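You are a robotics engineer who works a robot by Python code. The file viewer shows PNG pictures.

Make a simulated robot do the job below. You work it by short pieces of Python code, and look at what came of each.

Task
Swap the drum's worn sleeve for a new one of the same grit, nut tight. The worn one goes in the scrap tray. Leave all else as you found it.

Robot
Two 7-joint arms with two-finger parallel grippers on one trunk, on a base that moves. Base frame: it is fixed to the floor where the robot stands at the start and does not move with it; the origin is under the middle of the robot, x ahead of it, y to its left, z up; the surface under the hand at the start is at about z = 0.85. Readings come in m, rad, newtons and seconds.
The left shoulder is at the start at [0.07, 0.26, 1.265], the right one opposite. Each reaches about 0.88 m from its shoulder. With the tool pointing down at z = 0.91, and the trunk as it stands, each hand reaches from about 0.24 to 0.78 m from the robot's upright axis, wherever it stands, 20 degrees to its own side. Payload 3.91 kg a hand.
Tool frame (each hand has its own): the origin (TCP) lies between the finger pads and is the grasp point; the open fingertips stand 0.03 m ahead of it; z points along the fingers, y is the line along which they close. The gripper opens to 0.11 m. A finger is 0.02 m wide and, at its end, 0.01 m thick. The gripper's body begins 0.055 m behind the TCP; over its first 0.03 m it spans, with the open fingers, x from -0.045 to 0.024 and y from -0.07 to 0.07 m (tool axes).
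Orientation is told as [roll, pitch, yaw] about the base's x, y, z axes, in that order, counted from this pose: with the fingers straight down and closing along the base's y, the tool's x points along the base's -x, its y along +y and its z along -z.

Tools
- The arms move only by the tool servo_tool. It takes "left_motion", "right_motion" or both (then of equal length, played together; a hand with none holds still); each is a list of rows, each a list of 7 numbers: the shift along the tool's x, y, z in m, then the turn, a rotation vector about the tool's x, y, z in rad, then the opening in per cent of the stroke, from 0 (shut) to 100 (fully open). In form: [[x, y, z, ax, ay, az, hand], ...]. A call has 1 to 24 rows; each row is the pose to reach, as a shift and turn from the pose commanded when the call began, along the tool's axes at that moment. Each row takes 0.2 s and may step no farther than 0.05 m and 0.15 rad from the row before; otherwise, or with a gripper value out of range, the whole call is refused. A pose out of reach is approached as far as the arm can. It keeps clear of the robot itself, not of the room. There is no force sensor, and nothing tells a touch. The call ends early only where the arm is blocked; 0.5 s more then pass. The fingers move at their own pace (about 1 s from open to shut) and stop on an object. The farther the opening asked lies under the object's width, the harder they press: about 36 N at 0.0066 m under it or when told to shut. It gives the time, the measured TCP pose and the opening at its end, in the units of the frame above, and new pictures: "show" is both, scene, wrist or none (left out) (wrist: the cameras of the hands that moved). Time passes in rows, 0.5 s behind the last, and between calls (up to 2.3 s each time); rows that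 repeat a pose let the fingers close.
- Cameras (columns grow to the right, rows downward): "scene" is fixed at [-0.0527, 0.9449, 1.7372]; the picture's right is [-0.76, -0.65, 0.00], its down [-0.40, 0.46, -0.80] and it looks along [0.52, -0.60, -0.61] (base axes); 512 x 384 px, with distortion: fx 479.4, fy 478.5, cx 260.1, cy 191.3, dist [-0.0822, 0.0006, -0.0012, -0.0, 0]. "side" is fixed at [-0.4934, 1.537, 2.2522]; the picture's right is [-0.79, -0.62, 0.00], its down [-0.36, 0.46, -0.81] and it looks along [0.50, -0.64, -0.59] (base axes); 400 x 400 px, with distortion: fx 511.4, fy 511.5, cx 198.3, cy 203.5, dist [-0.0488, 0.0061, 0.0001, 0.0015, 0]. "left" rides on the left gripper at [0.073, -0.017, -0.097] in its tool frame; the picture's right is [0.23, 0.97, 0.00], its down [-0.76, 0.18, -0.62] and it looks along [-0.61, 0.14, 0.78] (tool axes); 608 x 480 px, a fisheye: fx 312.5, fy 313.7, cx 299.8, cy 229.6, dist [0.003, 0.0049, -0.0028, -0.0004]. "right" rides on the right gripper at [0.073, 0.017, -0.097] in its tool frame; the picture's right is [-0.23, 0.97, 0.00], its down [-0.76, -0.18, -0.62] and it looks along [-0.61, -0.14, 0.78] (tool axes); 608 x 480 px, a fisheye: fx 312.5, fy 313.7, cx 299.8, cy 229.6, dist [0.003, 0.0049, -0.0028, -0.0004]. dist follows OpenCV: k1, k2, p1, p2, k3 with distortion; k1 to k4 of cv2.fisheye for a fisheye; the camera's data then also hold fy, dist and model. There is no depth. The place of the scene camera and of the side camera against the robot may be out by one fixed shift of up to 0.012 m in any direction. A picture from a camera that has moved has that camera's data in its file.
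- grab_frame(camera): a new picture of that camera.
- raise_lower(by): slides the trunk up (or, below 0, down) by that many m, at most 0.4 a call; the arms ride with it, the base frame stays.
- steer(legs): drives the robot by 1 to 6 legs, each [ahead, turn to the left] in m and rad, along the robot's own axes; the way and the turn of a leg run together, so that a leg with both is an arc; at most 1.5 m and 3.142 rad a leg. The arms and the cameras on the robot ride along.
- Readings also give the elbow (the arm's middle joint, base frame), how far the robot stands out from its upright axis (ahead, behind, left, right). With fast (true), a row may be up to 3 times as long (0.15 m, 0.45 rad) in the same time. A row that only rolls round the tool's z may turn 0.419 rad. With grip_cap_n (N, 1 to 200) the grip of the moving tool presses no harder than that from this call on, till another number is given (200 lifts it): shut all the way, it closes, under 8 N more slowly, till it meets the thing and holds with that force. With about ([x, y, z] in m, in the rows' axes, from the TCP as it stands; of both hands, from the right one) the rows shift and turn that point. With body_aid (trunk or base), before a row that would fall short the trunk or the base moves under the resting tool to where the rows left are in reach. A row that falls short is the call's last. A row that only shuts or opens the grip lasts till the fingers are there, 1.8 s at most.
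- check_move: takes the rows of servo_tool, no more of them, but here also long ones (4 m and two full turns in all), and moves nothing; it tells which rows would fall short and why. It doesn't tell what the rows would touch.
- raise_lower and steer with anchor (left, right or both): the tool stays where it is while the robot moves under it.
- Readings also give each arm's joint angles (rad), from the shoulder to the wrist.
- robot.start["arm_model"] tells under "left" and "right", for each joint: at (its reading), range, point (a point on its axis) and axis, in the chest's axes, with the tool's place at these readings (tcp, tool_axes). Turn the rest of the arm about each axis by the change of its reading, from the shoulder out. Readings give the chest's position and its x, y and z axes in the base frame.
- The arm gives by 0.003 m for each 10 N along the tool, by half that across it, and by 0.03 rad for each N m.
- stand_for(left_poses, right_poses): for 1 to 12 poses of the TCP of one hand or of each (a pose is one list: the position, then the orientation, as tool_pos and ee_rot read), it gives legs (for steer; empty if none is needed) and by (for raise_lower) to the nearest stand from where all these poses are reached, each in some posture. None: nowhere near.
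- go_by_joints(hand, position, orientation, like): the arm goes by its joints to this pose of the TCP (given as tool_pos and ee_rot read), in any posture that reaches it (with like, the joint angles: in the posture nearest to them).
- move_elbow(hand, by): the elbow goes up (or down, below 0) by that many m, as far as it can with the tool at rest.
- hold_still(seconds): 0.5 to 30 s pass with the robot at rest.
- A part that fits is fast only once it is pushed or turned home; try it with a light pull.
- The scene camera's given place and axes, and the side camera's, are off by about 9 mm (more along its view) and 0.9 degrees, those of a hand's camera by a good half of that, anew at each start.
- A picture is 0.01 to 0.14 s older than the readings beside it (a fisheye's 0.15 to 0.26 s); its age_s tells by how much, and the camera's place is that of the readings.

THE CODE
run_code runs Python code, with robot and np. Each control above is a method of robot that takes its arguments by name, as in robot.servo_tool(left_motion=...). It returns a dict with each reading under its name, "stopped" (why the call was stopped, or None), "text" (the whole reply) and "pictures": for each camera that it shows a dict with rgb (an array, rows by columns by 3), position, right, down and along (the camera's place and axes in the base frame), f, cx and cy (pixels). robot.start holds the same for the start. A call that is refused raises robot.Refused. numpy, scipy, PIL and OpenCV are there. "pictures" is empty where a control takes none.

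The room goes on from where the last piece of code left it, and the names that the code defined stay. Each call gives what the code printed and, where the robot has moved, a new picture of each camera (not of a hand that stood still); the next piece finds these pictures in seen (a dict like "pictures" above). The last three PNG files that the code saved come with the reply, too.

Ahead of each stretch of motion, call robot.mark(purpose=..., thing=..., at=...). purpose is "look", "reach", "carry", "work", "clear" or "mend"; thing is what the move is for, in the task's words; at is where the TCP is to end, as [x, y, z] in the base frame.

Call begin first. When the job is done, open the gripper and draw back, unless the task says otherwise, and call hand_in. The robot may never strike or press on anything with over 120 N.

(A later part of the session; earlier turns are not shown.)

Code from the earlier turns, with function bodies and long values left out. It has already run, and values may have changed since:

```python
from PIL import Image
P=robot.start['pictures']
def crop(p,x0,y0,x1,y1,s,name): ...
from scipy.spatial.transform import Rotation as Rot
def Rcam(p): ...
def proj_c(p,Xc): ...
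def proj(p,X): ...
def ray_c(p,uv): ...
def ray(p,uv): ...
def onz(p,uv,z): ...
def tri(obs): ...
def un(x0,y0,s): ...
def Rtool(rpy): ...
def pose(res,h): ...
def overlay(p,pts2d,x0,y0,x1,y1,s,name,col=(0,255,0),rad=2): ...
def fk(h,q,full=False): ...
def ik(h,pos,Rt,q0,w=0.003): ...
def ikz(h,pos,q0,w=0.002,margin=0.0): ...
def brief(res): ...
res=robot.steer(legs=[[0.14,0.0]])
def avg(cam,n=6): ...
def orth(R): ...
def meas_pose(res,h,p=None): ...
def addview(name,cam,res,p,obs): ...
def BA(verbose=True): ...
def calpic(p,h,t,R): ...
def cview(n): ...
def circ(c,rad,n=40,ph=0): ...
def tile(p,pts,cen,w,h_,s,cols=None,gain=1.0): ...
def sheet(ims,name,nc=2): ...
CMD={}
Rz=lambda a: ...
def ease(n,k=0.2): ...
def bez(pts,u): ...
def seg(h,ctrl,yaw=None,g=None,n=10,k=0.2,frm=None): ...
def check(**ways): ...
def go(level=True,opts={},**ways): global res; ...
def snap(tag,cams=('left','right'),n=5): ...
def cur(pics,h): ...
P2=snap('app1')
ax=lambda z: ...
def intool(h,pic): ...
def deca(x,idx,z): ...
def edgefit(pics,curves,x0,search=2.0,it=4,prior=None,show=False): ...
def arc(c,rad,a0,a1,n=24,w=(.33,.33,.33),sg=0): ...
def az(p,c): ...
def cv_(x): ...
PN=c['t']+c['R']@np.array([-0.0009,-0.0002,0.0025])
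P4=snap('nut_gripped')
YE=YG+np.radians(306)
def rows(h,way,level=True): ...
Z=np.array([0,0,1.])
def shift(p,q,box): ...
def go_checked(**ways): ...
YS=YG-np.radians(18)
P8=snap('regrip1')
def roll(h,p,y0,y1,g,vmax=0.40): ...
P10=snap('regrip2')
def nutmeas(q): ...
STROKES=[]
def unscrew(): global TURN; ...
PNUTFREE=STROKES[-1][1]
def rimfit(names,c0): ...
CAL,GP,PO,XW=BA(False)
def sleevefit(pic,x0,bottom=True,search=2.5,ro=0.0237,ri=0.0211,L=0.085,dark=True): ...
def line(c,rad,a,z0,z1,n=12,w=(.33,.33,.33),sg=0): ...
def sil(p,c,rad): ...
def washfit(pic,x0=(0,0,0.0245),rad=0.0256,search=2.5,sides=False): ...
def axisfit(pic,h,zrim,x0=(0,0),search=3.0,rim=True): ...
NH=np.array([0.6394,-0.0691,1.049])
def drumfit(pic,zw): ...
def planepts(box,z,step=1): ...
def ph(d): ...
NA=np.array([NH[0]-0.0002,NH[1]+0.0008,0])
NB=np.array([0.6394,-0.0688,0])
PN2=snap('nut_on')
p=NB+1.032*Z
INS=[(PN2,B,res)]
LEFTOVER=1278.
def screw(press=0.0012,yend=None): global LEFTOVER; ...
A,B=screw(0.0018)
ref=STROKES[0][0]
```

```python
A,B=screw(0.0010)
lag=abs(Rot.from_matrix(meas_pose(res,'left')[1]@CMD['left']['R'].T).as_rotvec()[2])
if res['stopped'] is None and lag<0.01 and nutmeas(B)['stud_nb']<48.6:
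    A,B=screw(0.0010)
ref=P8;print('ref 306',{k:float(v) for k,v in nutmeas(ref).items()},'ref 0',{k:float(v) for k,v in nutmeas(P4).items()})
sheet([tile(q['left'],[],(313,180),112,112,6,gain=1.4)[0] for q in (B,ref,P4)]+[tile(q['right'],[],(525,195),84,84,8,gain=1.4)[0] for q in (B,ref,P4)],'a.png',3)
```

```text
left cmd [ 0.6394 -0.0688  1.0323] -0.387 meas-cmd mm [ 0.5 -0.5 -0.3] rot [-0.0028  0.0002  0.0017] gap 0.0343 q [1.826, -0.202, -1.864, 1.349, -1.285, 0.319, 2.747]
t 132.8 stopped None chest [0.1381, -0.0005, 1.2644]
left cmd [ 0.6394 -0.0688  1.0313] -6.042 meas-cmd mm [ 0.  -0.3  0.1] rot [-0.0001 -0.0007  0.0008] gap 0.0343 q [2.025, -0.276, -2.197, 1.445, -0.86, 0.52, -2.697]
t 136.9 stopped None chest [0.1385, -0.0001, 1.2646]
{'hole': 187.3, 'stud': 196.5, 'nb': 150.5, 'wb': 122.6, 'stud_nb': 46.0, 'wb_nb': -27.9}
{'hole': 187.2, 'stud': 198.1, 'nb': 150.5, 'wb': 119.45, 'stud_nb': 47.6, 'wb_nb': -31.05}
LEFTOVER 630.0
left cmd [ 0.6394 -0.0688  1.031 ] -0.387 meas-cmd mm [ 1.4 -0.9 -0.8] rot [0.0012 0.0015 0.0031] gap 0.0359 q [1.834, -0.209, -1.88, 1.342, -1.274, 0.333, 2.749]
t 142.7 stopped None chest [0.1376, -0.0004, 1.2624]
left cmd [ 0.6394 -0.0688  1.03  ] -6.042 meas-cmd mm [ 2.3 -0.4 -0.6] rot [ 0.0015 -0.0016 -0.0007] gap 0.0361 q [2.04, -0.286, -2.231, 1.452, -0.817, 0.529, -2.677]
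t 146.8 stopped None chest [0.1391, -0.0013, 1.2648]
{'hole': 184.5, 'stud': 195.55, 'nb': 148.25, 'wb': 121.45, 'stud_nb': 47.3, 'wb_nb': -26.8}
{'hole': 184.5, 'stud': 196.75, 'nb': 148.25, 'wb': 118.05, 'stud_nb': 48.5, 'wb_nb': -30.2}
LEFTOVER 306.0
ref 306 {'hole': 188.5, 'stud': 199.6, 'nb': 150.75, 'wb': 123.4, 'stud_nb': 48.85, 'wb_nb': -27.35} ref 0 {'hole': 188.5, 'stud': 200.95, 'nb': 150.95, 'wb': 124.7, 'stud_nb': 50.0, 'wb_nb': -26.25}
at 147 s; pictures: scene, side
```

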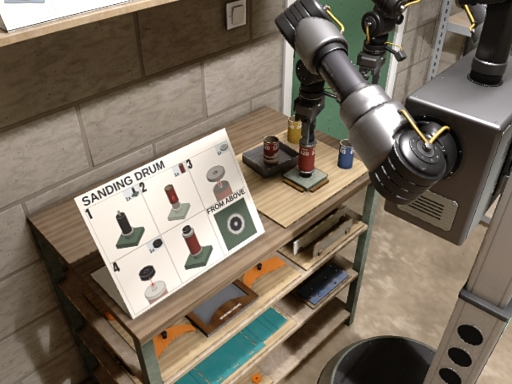

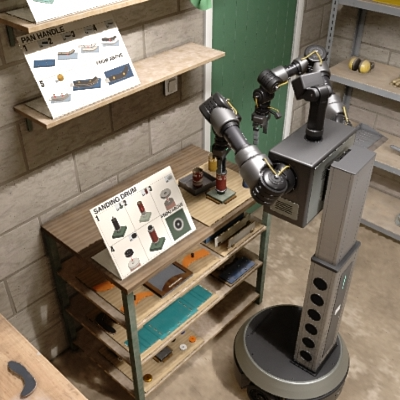

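```python
sheet([tile(q['left'],[],(313,175),125,125,5,gain=1.4)[0] for q in (B,P8,P4)]+[tile(q['right'],[],(525,195),78,78,8,gain=1.4)[0] for q in (B,P8,P4)],'b.png',3)
def nutfit(pic,ph0=-0.639):
    pt=intool('left',pic)
    def f(x):
        cs=[]
        def side(i,z):
            a0=x[3]+i*np.pi/5;a1=a0+np.pi/5;A_=np.array([x[0]+.0186*np.cos(a0),x[1]+.0186*np.sin(a0),z]);B_=np.array([x[0]+.0186*np.cos(a1),x[1]+.0186*np.sin(a1),z])
            u=np.linspace(.15,.85,8)[:,None];X=A_+(B_-A_)*u;return X,X+(B_-A_)*.02,(.33,.33,.33),0
        return [[side(i,x[2]+0.0103) for i in (-1,0,1)]+[side(i,x[2]) for i in (4,5,6)]]
    return edgefit([pt],f,[0,0,0.0185,ph0],search=3.5,it=6)
for nm,q in (('P4',P4),('P8',P8),('in2',INS[1][1]),('in3A',INS[2][0]),('in3',INS[2][1]),('in4A',INS[3][0]),('in4',INS[3][1])):
    x,e,n=nutfit(q['left']);print(nm,(x[:3]*1e3).round(2),np.degrees(x[3]).round(1),round(e,2),n)
```

```text
P4 [ 0.86 -0.66 14.14] -36.6 0.11 48
P8 [ 1.28 -0.59 13.31] -39.0 0.1 47
in2 [ 0.49 -0.62 13.87] -30.3 0.1 48
in3A [ 0.73 -0.53 15.51] -30.8 0.1 48
in3 [ 0.73 -0.51 15.54] -30.9 0.09 48
in4A [ 1.85 -0.57 15.41] -30.8 0.1 48
in4 [ 1.87 -0.62 15.37] -30.9 0.08 47
at 147 s; pictures: b.png
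```

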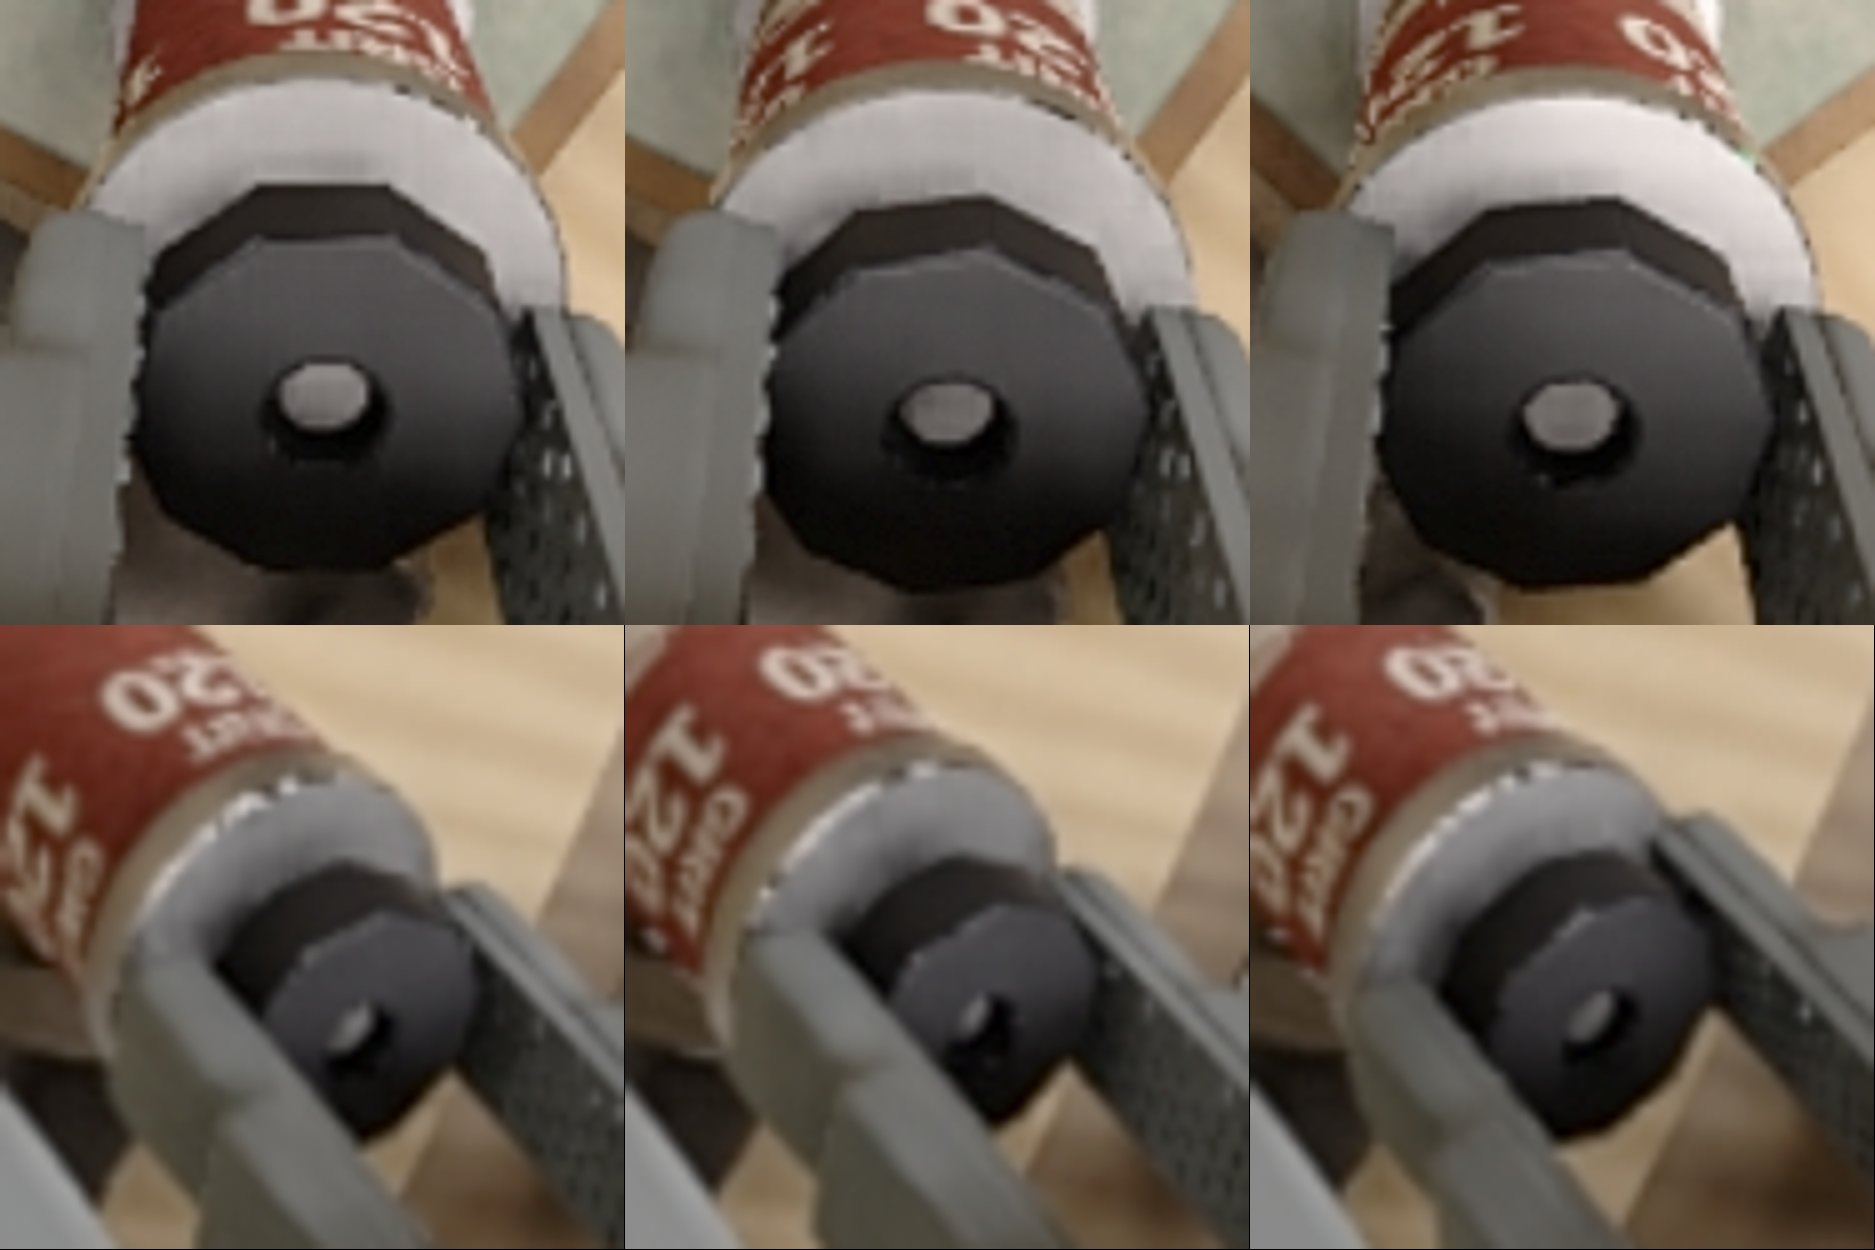

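```python
Y0=YE-np.radians(5);p0=CMD['left']['t'];y0=CMD['left']['yaw']
p1=np.array([0.6386,-0.0686,1.0287])
robot.mark(purpose='work',thing='nut',at=p1.tolist())
ok=go_checked(left=[(p0,y0,45),(p1,y0,45)]+roll('left',p1,y0,Y0,45)+[(p1,Y0,0)])
A=snap('regrip');x0_,e,n=nutfit(A['left'],-0.6);print('grip',(x0_[:3]*1e3).round(2),np.degrees(x0_[3]).round(1),e)
FIN=[]
def state():
    B=snap('tighten');x,e,n=nutfit(B['left'],x0_[3]);lag=Rot.from_matrix(meas_pose(res,'left')[1]@CMD['left']['R'].T).as_rotvec()[2]
    slip=np.degrees(x[3]-x0_[3]);FIN.append((B,res,lag,slip))
    print('  turned',np.degrees(Y0-CMD['left']['yaw']).round(0),'lag',lag.round(4),'slip',slip.round(1),'fit',round(e,2),{k:float(v) for k,v in nutmeas(B).items()});return lag,slip,e
if ok and 0.033<res['left_finger_gap']<0.038:
    y=Y0
    for steps in ([0.12,0.28,0.33,0.33,0.28,0.18,0.04],)+([0.15,0.27,0.22,0.08],)*5:
        ys=y-np.cumsum(steps);y=ys[-1]
        go(left=[(p1,a,0) for a in ys])
        lag,slip,e=state()
        if res['stopped'] or lag>0.009 or abs(slip)>2 or e>0.25: break
sheet([tile(q['left'],[],(313,175),125,125,5,gain=1.4)[0] for q in (FIN[-1][0],A,P4)]+[tile(q['right'],[],(495,160),156,156,4,gain=1.4)[0] for q in (FIN[-1][0],A,P4)],'c.png',3)
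```

```text
left cmd [ 0.6386 -0.0686  1.0287] -0.475 meas-cmd mm [ 1.   0.8 -0. ] rot [ 0.0014 -0.0009  0.0033] gap 0.0363 q [1.82, -0.204, -1.862, 1.347, -1.29, 0.312, 2.663]
t 152.4 stopped None chest [0.139, 0.0001, 1.2635]
grip [ 0.28 -0.54 14.27] -36.3 0.10383049950325463
left cmd [ 0.6386 -0.0686  1.0287] -2.035 meas-cmd mm [ 0.6 -0.3 -0.6] rot [-0.0003 -0.001  -0.0003] gap 0.0363 q [1.97, -0.25, -2.115, 1.428, -0.974, 0.468, 1.253]
t 154.3 stopped None chest [0.1382, -0.0012, 1.2652]
  turned 89.0 lag -0.0003 slip -0.7 fit 0.29 {'hole': 188.65, 'stud': 202.45, 'nb': 153.6, 'wb': 126.05, 'stud_nb': 48.85, 'wb_nb': -27.55}
at 154 s; pictures: scene, left, side, c.png
```

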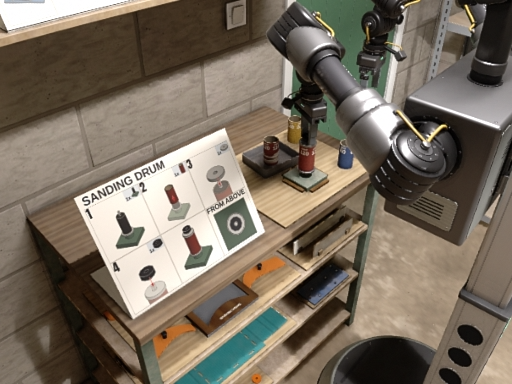

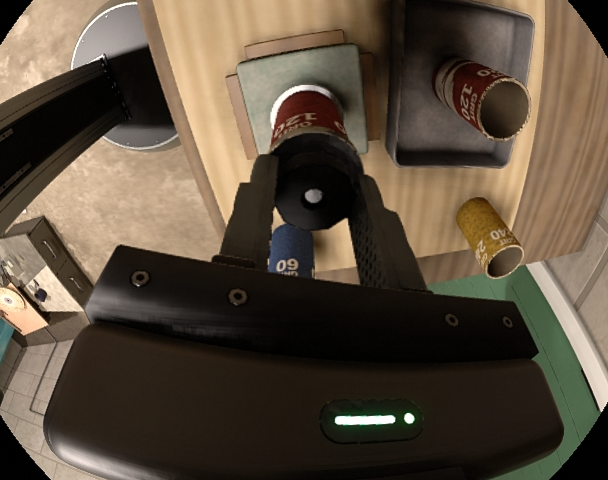

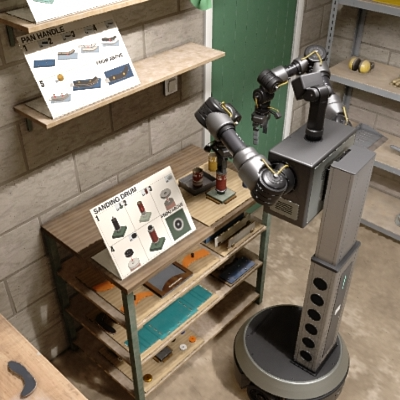

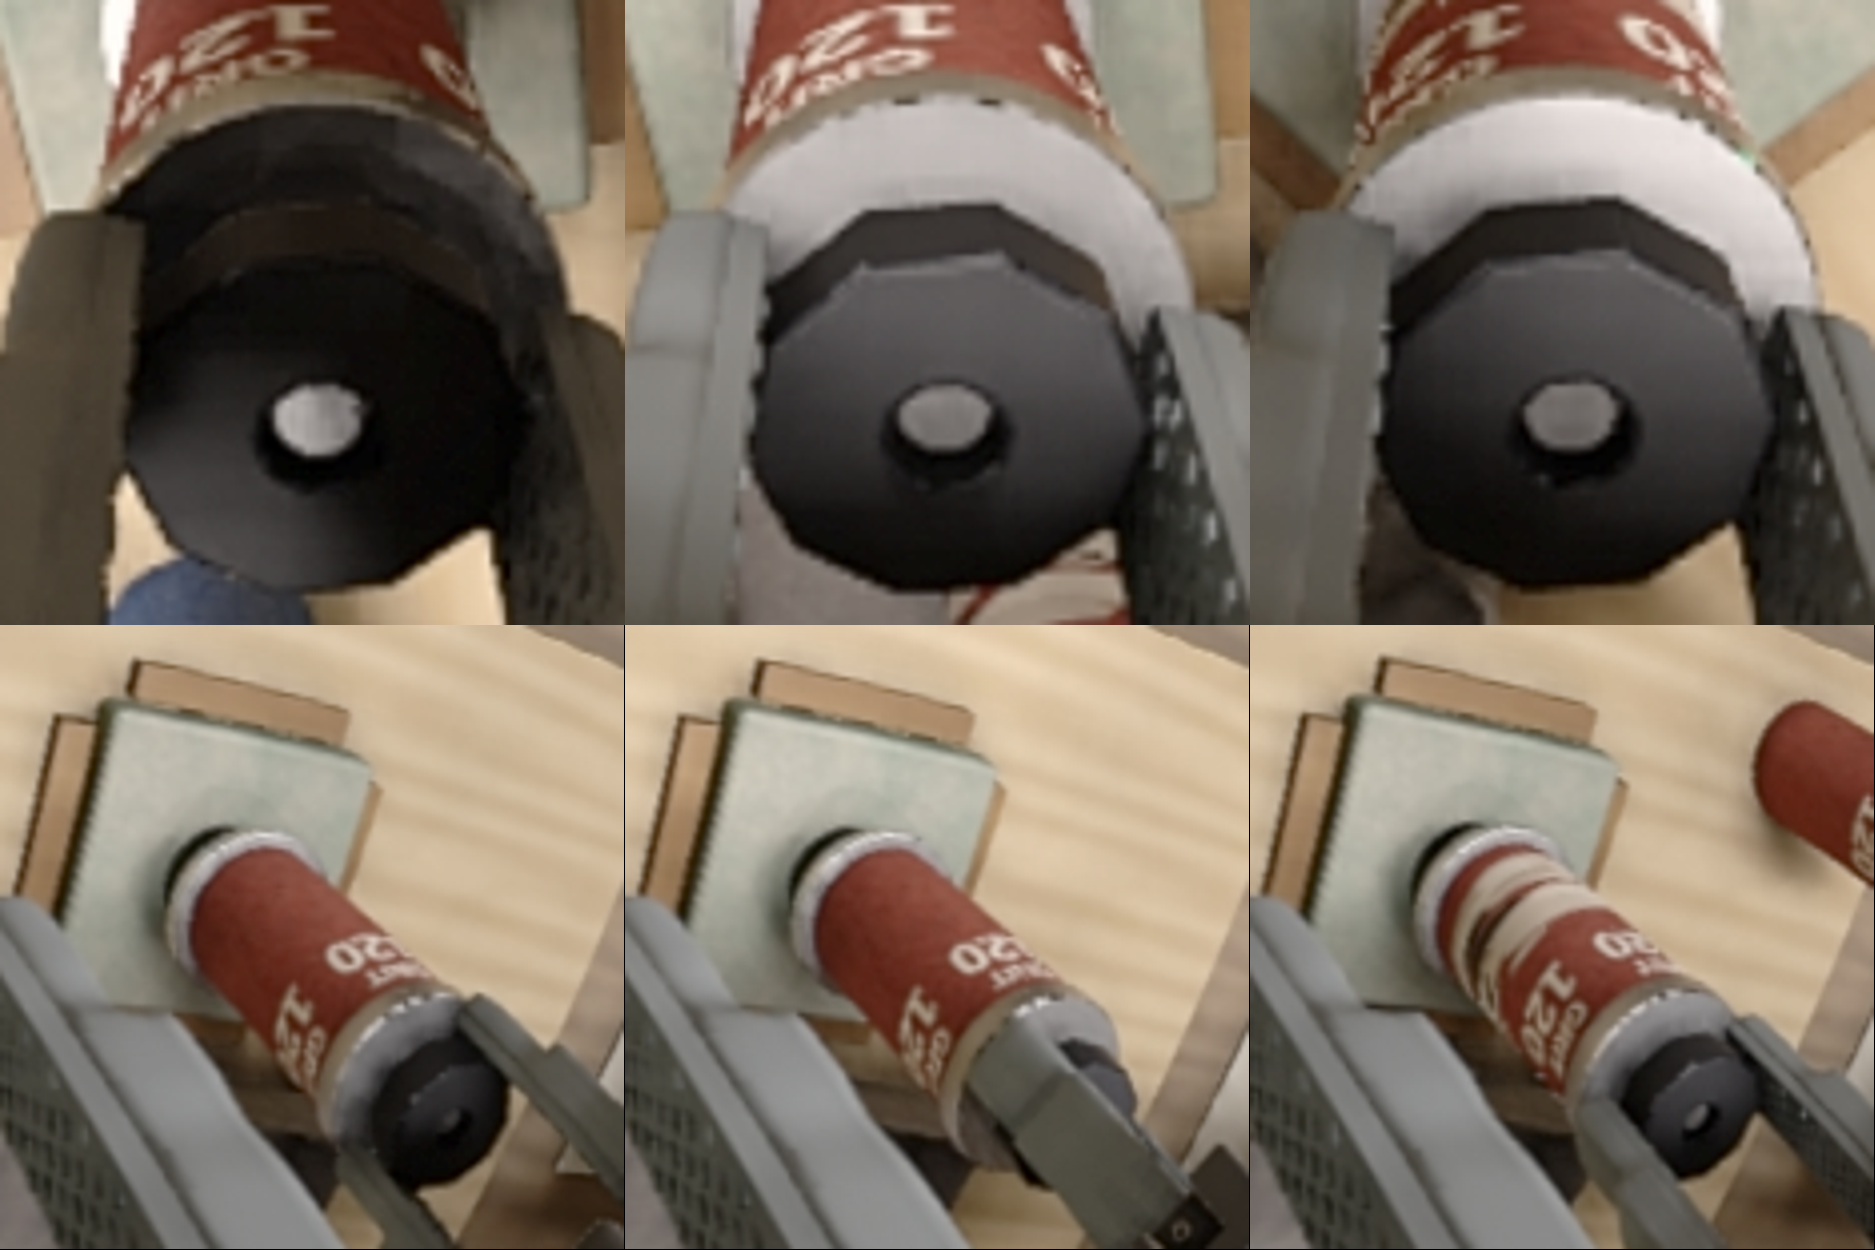

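```python
y=CMD['left']['yaw']
for i in range(7):
    ys=y-np.cumsum([0.14,0.2,0.14,0.04]);y=ys[-1]
    go(left=[(p1,a,0) for a in ys])
    lag,slip,e=state()
    if res['stopped'] or lag>0.008 or abs(slip)>2.5: break
sheet([tile(q['left'],[],(313,175),125,125,5,gain=1.6)[0] for q in (FIN[-1][0],FIN[-2][0],P4)]+[tile(q['right'],[],(495,160),156,156,4,gain=1.4)[0] for q in (FIN[-1][0],FIN[-2][0],P4)],'a.png',3)
```

```text
left cmd [ 0.6386 -0.0686  1.0287] -2.555 meas-cmd mm [ 1.2 -0.1 -1.2] rot [ 0.0011 -0.002  -0.002 ] gap 0.0363 q [1.979, -0.257, -2.128, 1.428, -0.96, 0.476, 0.74]
t 155.5 stopped None chest [0.1392, 0.0002, 1.2633]
  turned 119.0 lag -0.002 slip -1.3 fit 0.25 {'hole': 190.95, 'stud': 202.4, 'nb': 153.4, 'wb': 125.3, 'stud_nb': 49.0, 'wb_nb': -28.1}
left cmd [ 0.6386 -0.0686  1.0287] -3.075 meas-cmd mm [ 1.7 -1.2  0.3] rot [ 0.0004 -0.0059  0.0056] gap 0.0363 q [1.983, -0.26, -2.136, 1.431, -0.948, 0.476, 0.234]
t 156.5 stopped None chest [0.1392, -0.001, 1.2657]
  turned 149.0 lag 0.0056 slip -0.8 fit 0.13 {'hole': 188.5, 'stud': 202.45, 'nb': 153.5, 'wb': 125.3, 'stud_nb': 48.95, 'wb_nb': -28.2}
left cmd [ 0.6386 -0.0686  1.0287] -3.595 meas-cmd mm [-0.4 -0.7 -0.3] rot [-0.0013  0.0017  0.0138] gap 0.0343 q [1.965, -0.251, -2.114, 1.424, -0.977, 0.468, -0.295]
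t 157.8 stopped None chest [0.1379, 0.0002, 1.2658]
  turned 179.0 lag 0.0138 slip -12.0 fit 0.31 {'hole': 185.2, 'stud': 198.35, 'nb': 148.35, 'wb': 121.4, 'stud_nb': 50.0, 'wb_nb': -26.95}
at 158 s; pictures: scene, left, side, a.png
```

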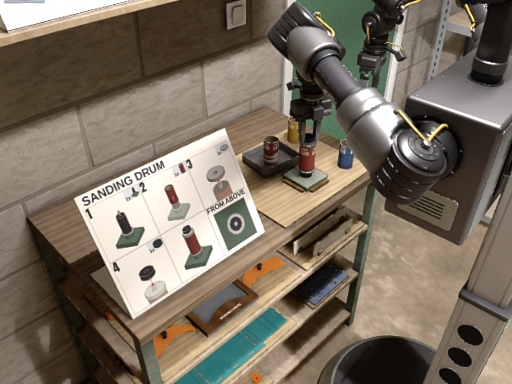

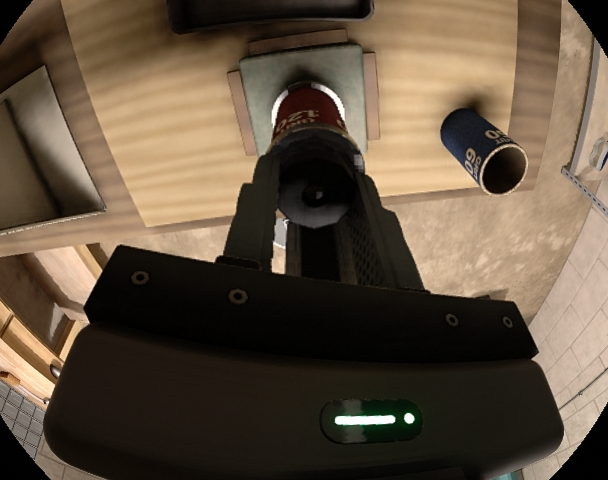

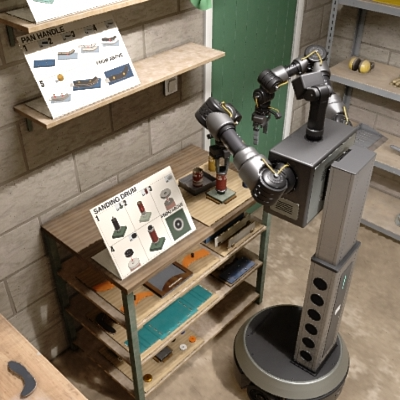

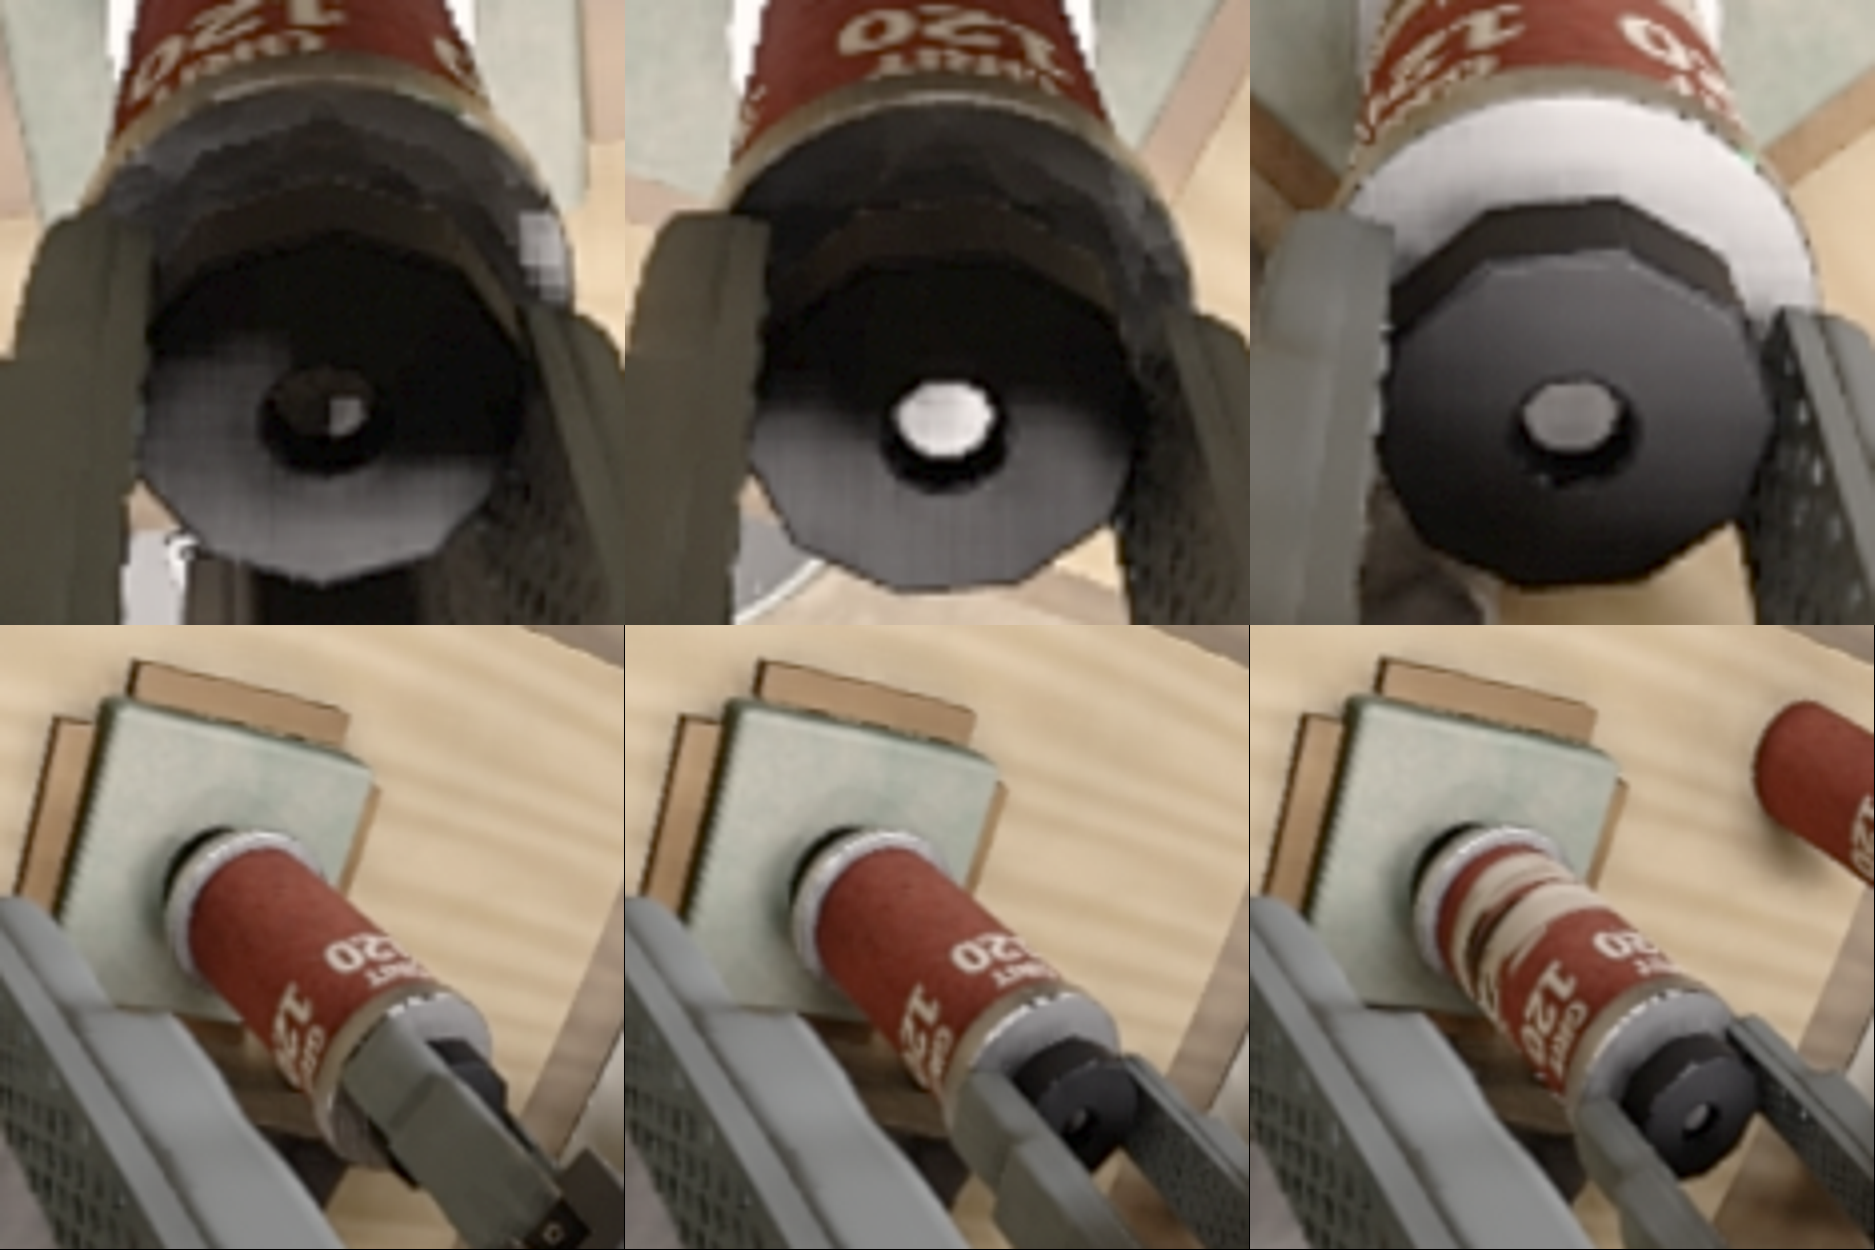

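```python
y=CMD['left']['yaw']
ys=y-np.cumsum([0.12,0.14,0.12,0.03,0.01])
go(left=[(p1,a,0) for a in ys])
Bf=snap('tight2');RESF=res
def nutfar(pic,ph0,x0=(0.001,-0.0005,0.0143)):
    pt=intool('left',pic)
    def f(x):
        def side(i,z):
            a0=x[2]+i*np.pi/5;a1=a0+np.pi/5;A_=np.array([x[0]+.0186*np.cos(a0),x[1]+.0186*np.sin(a0),z]);B_=np.array([x[0]+.0186*np.cos(a1),x[1]+.0186*np.sin(a1),z])
            u=np.linspace(.12,.88,10)[:,None];X=A_+(B_-A_)*u;return X,X+(B_-A_)*.02,(1,1,1),0
        return [[side(i,x0[2]+0.0103) for i in (-1,0,1)]+[side(i,x0[2]) for i in (4,5,6,7)]]
    return edgefit([pt],f,[x0[0],x0[1],ph0],search=2.5,it=6)
for nm,q,rs in (('149',FIN[-2][0],FIN[-2][1]),('179',FIN[-1][0],FIN[-1][1]),('203',Bf,RESF)):
    best=min((nutfar(q['left'],np.radians(ph)) for ph in range(-54,-18,4)),key=lambda r:r[1]-r[2]*0.003)
    R=meas_pose(rs,'left')[1];v=R@[np.cos(best[0][2]),np.sin(best[0][2]),0]
    print(nm,(best[0][:2]*1e3).round(2),np.degrees(best[0][2]).round(1),round(best[1],2),best[2],'corner angle in the room mod 36:',np.degrees(np.arctan2(v[1],v[0])).round(1)%36)
sheet([tile(q['left'],[],(313,175),125,125,5,gain=1.7)[0] for q in (Bf,FIN[-1][0])]+[tile(q['right'],[],(495,160),156,156,4,gain=1.4)[0] for q in (Bf,FIN[-1][0])],'b.png',2)
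```

```text
left cmd [ 0.6386 -0.0686  1.0287] -4.015 meas-cmd mm [-0.8 -0.9 -0.3] rot [-0.0006  0.0019  0.0261] gap 0.0353 q [1.981, -0.257, -2.133, 1.431, -0.951, 0.483, -0.689]
t 159.0 stopped None chest [0.137, -0.001, 1.2641]
149 [ 0.28 -0.58] -36.8 0.18 60 corner angle in the room mod 36: 4.899999999999999
179 [ 2.46 -0.69] -13.2 0.32 62 corner angle in the room mod 36: 24.1
203 [ 1.88 -0.43] -18.7 0.3 62 corner angle in the room mod 36: 6.199999999999999
at 159 s; pictures: scene, left, side, b.png
```

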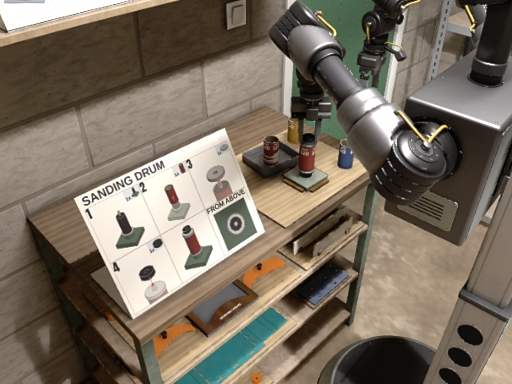

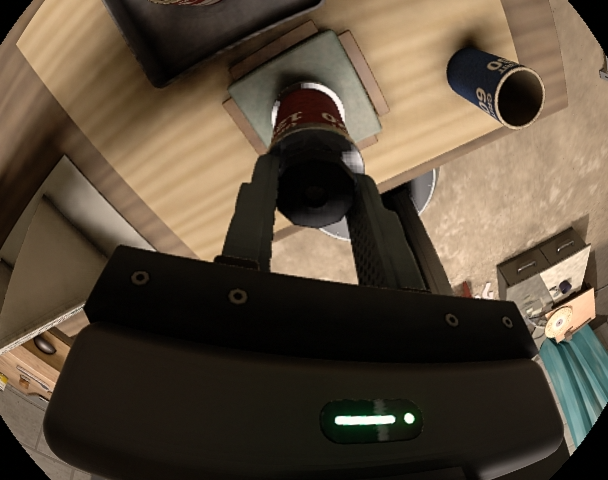

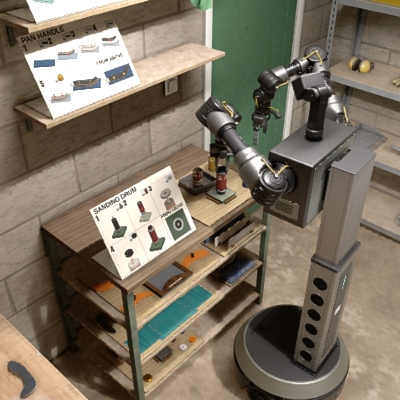

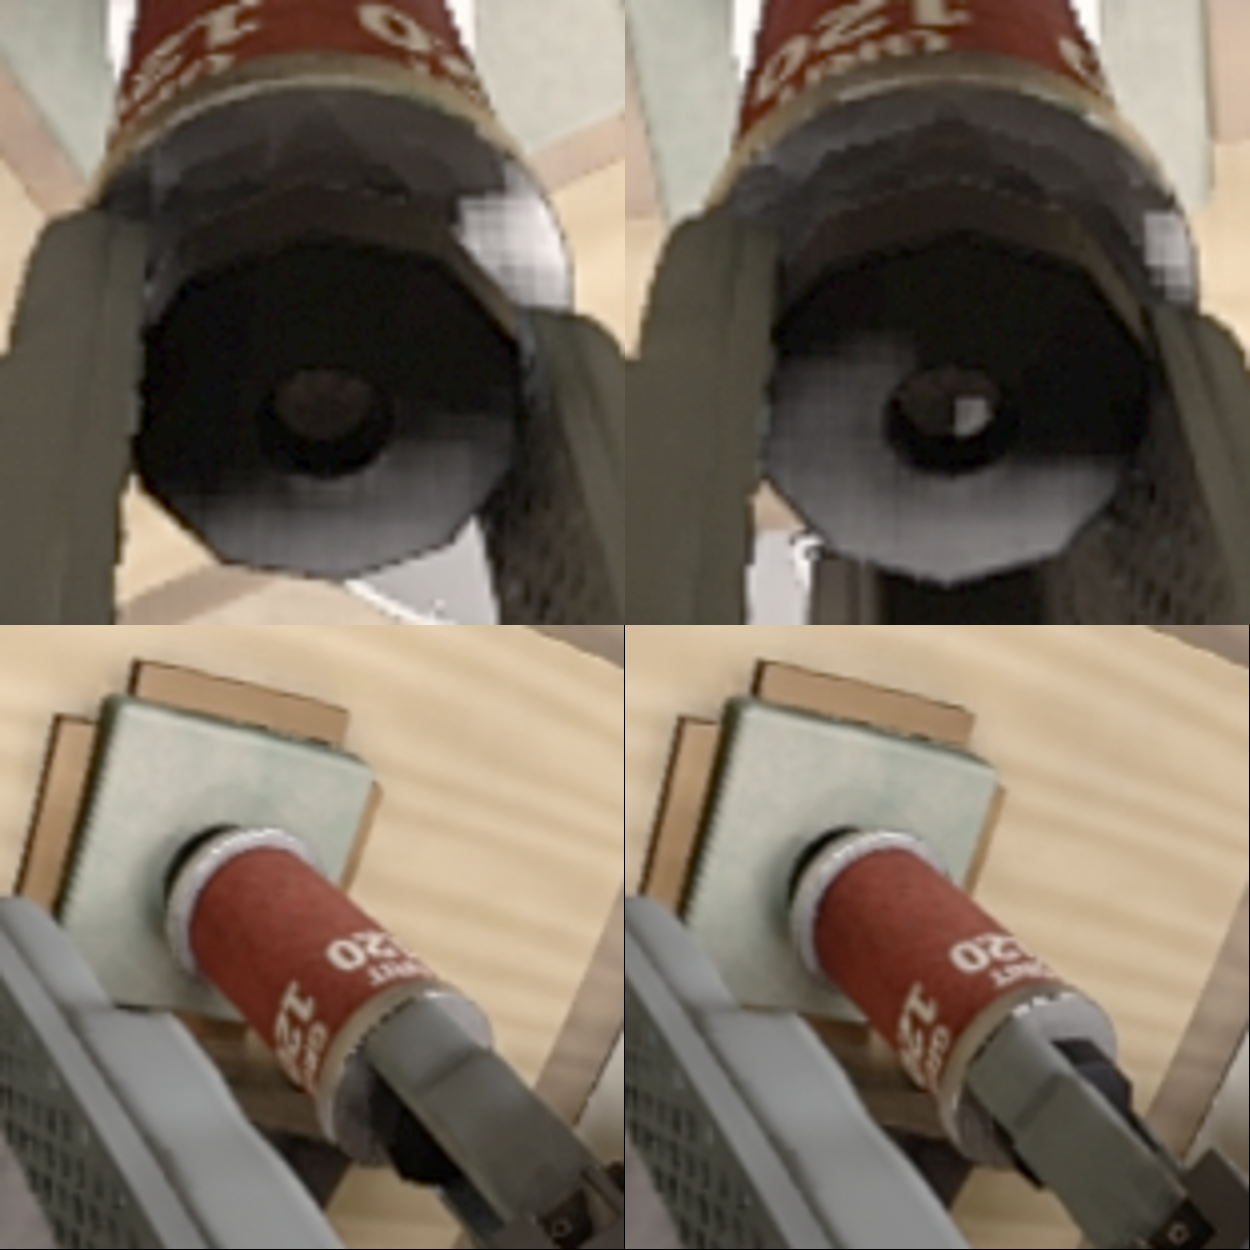

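```python
y=CMD['left']['yaw'];OUT=np.array([0.60,0.09,1.17])
robot.mark(purpose='clear',thing='nut',at=OUT.tolist())
rel=[(p1,y,55),(p1+0.006*Z,y,55),(p1+0.02*Z,y,60)]
wl=rel+seg('left',[p1+0.09*Z,[0.63,-0.02,1.17],OUT],g=100,n=10,k=0.3,frm=rel[-1]);wl+=[wl[-1]]
ok=go_checked(left=wl)
PF=snap('final',cams=('left','right','scene','side'))
sheet([tile(q['right'],[],(505,175),110,110,8,gain=1.3)[0] for q in (PF,P2)],'a.png')
sheet([Image.fromarray(q['scene']['rgb']).crop((230,100,380,230)).resize((900,780),Image.BICUBIC) for q in (PF,P)],'b.png')
p=cur(PF,'left');tile(p,[np.array([XW[k] for k in ('blue','yel','nut')])],(304,150),608,300,3,gain=1.3)[0].save('c.png')
for nm,box in dict(blue=(340,72,400,140),yellow=(320,228,364,294),plate=(425,88,512,135),nut=(508,183,548,224)).items(): print(nm,shift(P2['right'],PF['right'],box))
```

```text
left cmd [0.6  0.09 1.17] -4.015 meas-cmd mm [-0.4 -1.6 -0.7] rot [ 0.0018  0.0033 -0.0024] gap 0.1099 q [2.3, 0.197, -2.025, 1.918, -1.049, 0.576, -0.735]
t 163.1 stopped None chest [0.1368, -0.0009, 1.2645]
blue (array([0.08, 0.76]), 0.996)
yellow (array([-0.67,  0.96]), 0.966)
plate (array([0.5 , 1.22]), 0.982)
nut (array([0.45, 1.1 ]), 0.897)
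at 163 s; pictures: scene, left, side, a.png, b.png, c.png
```

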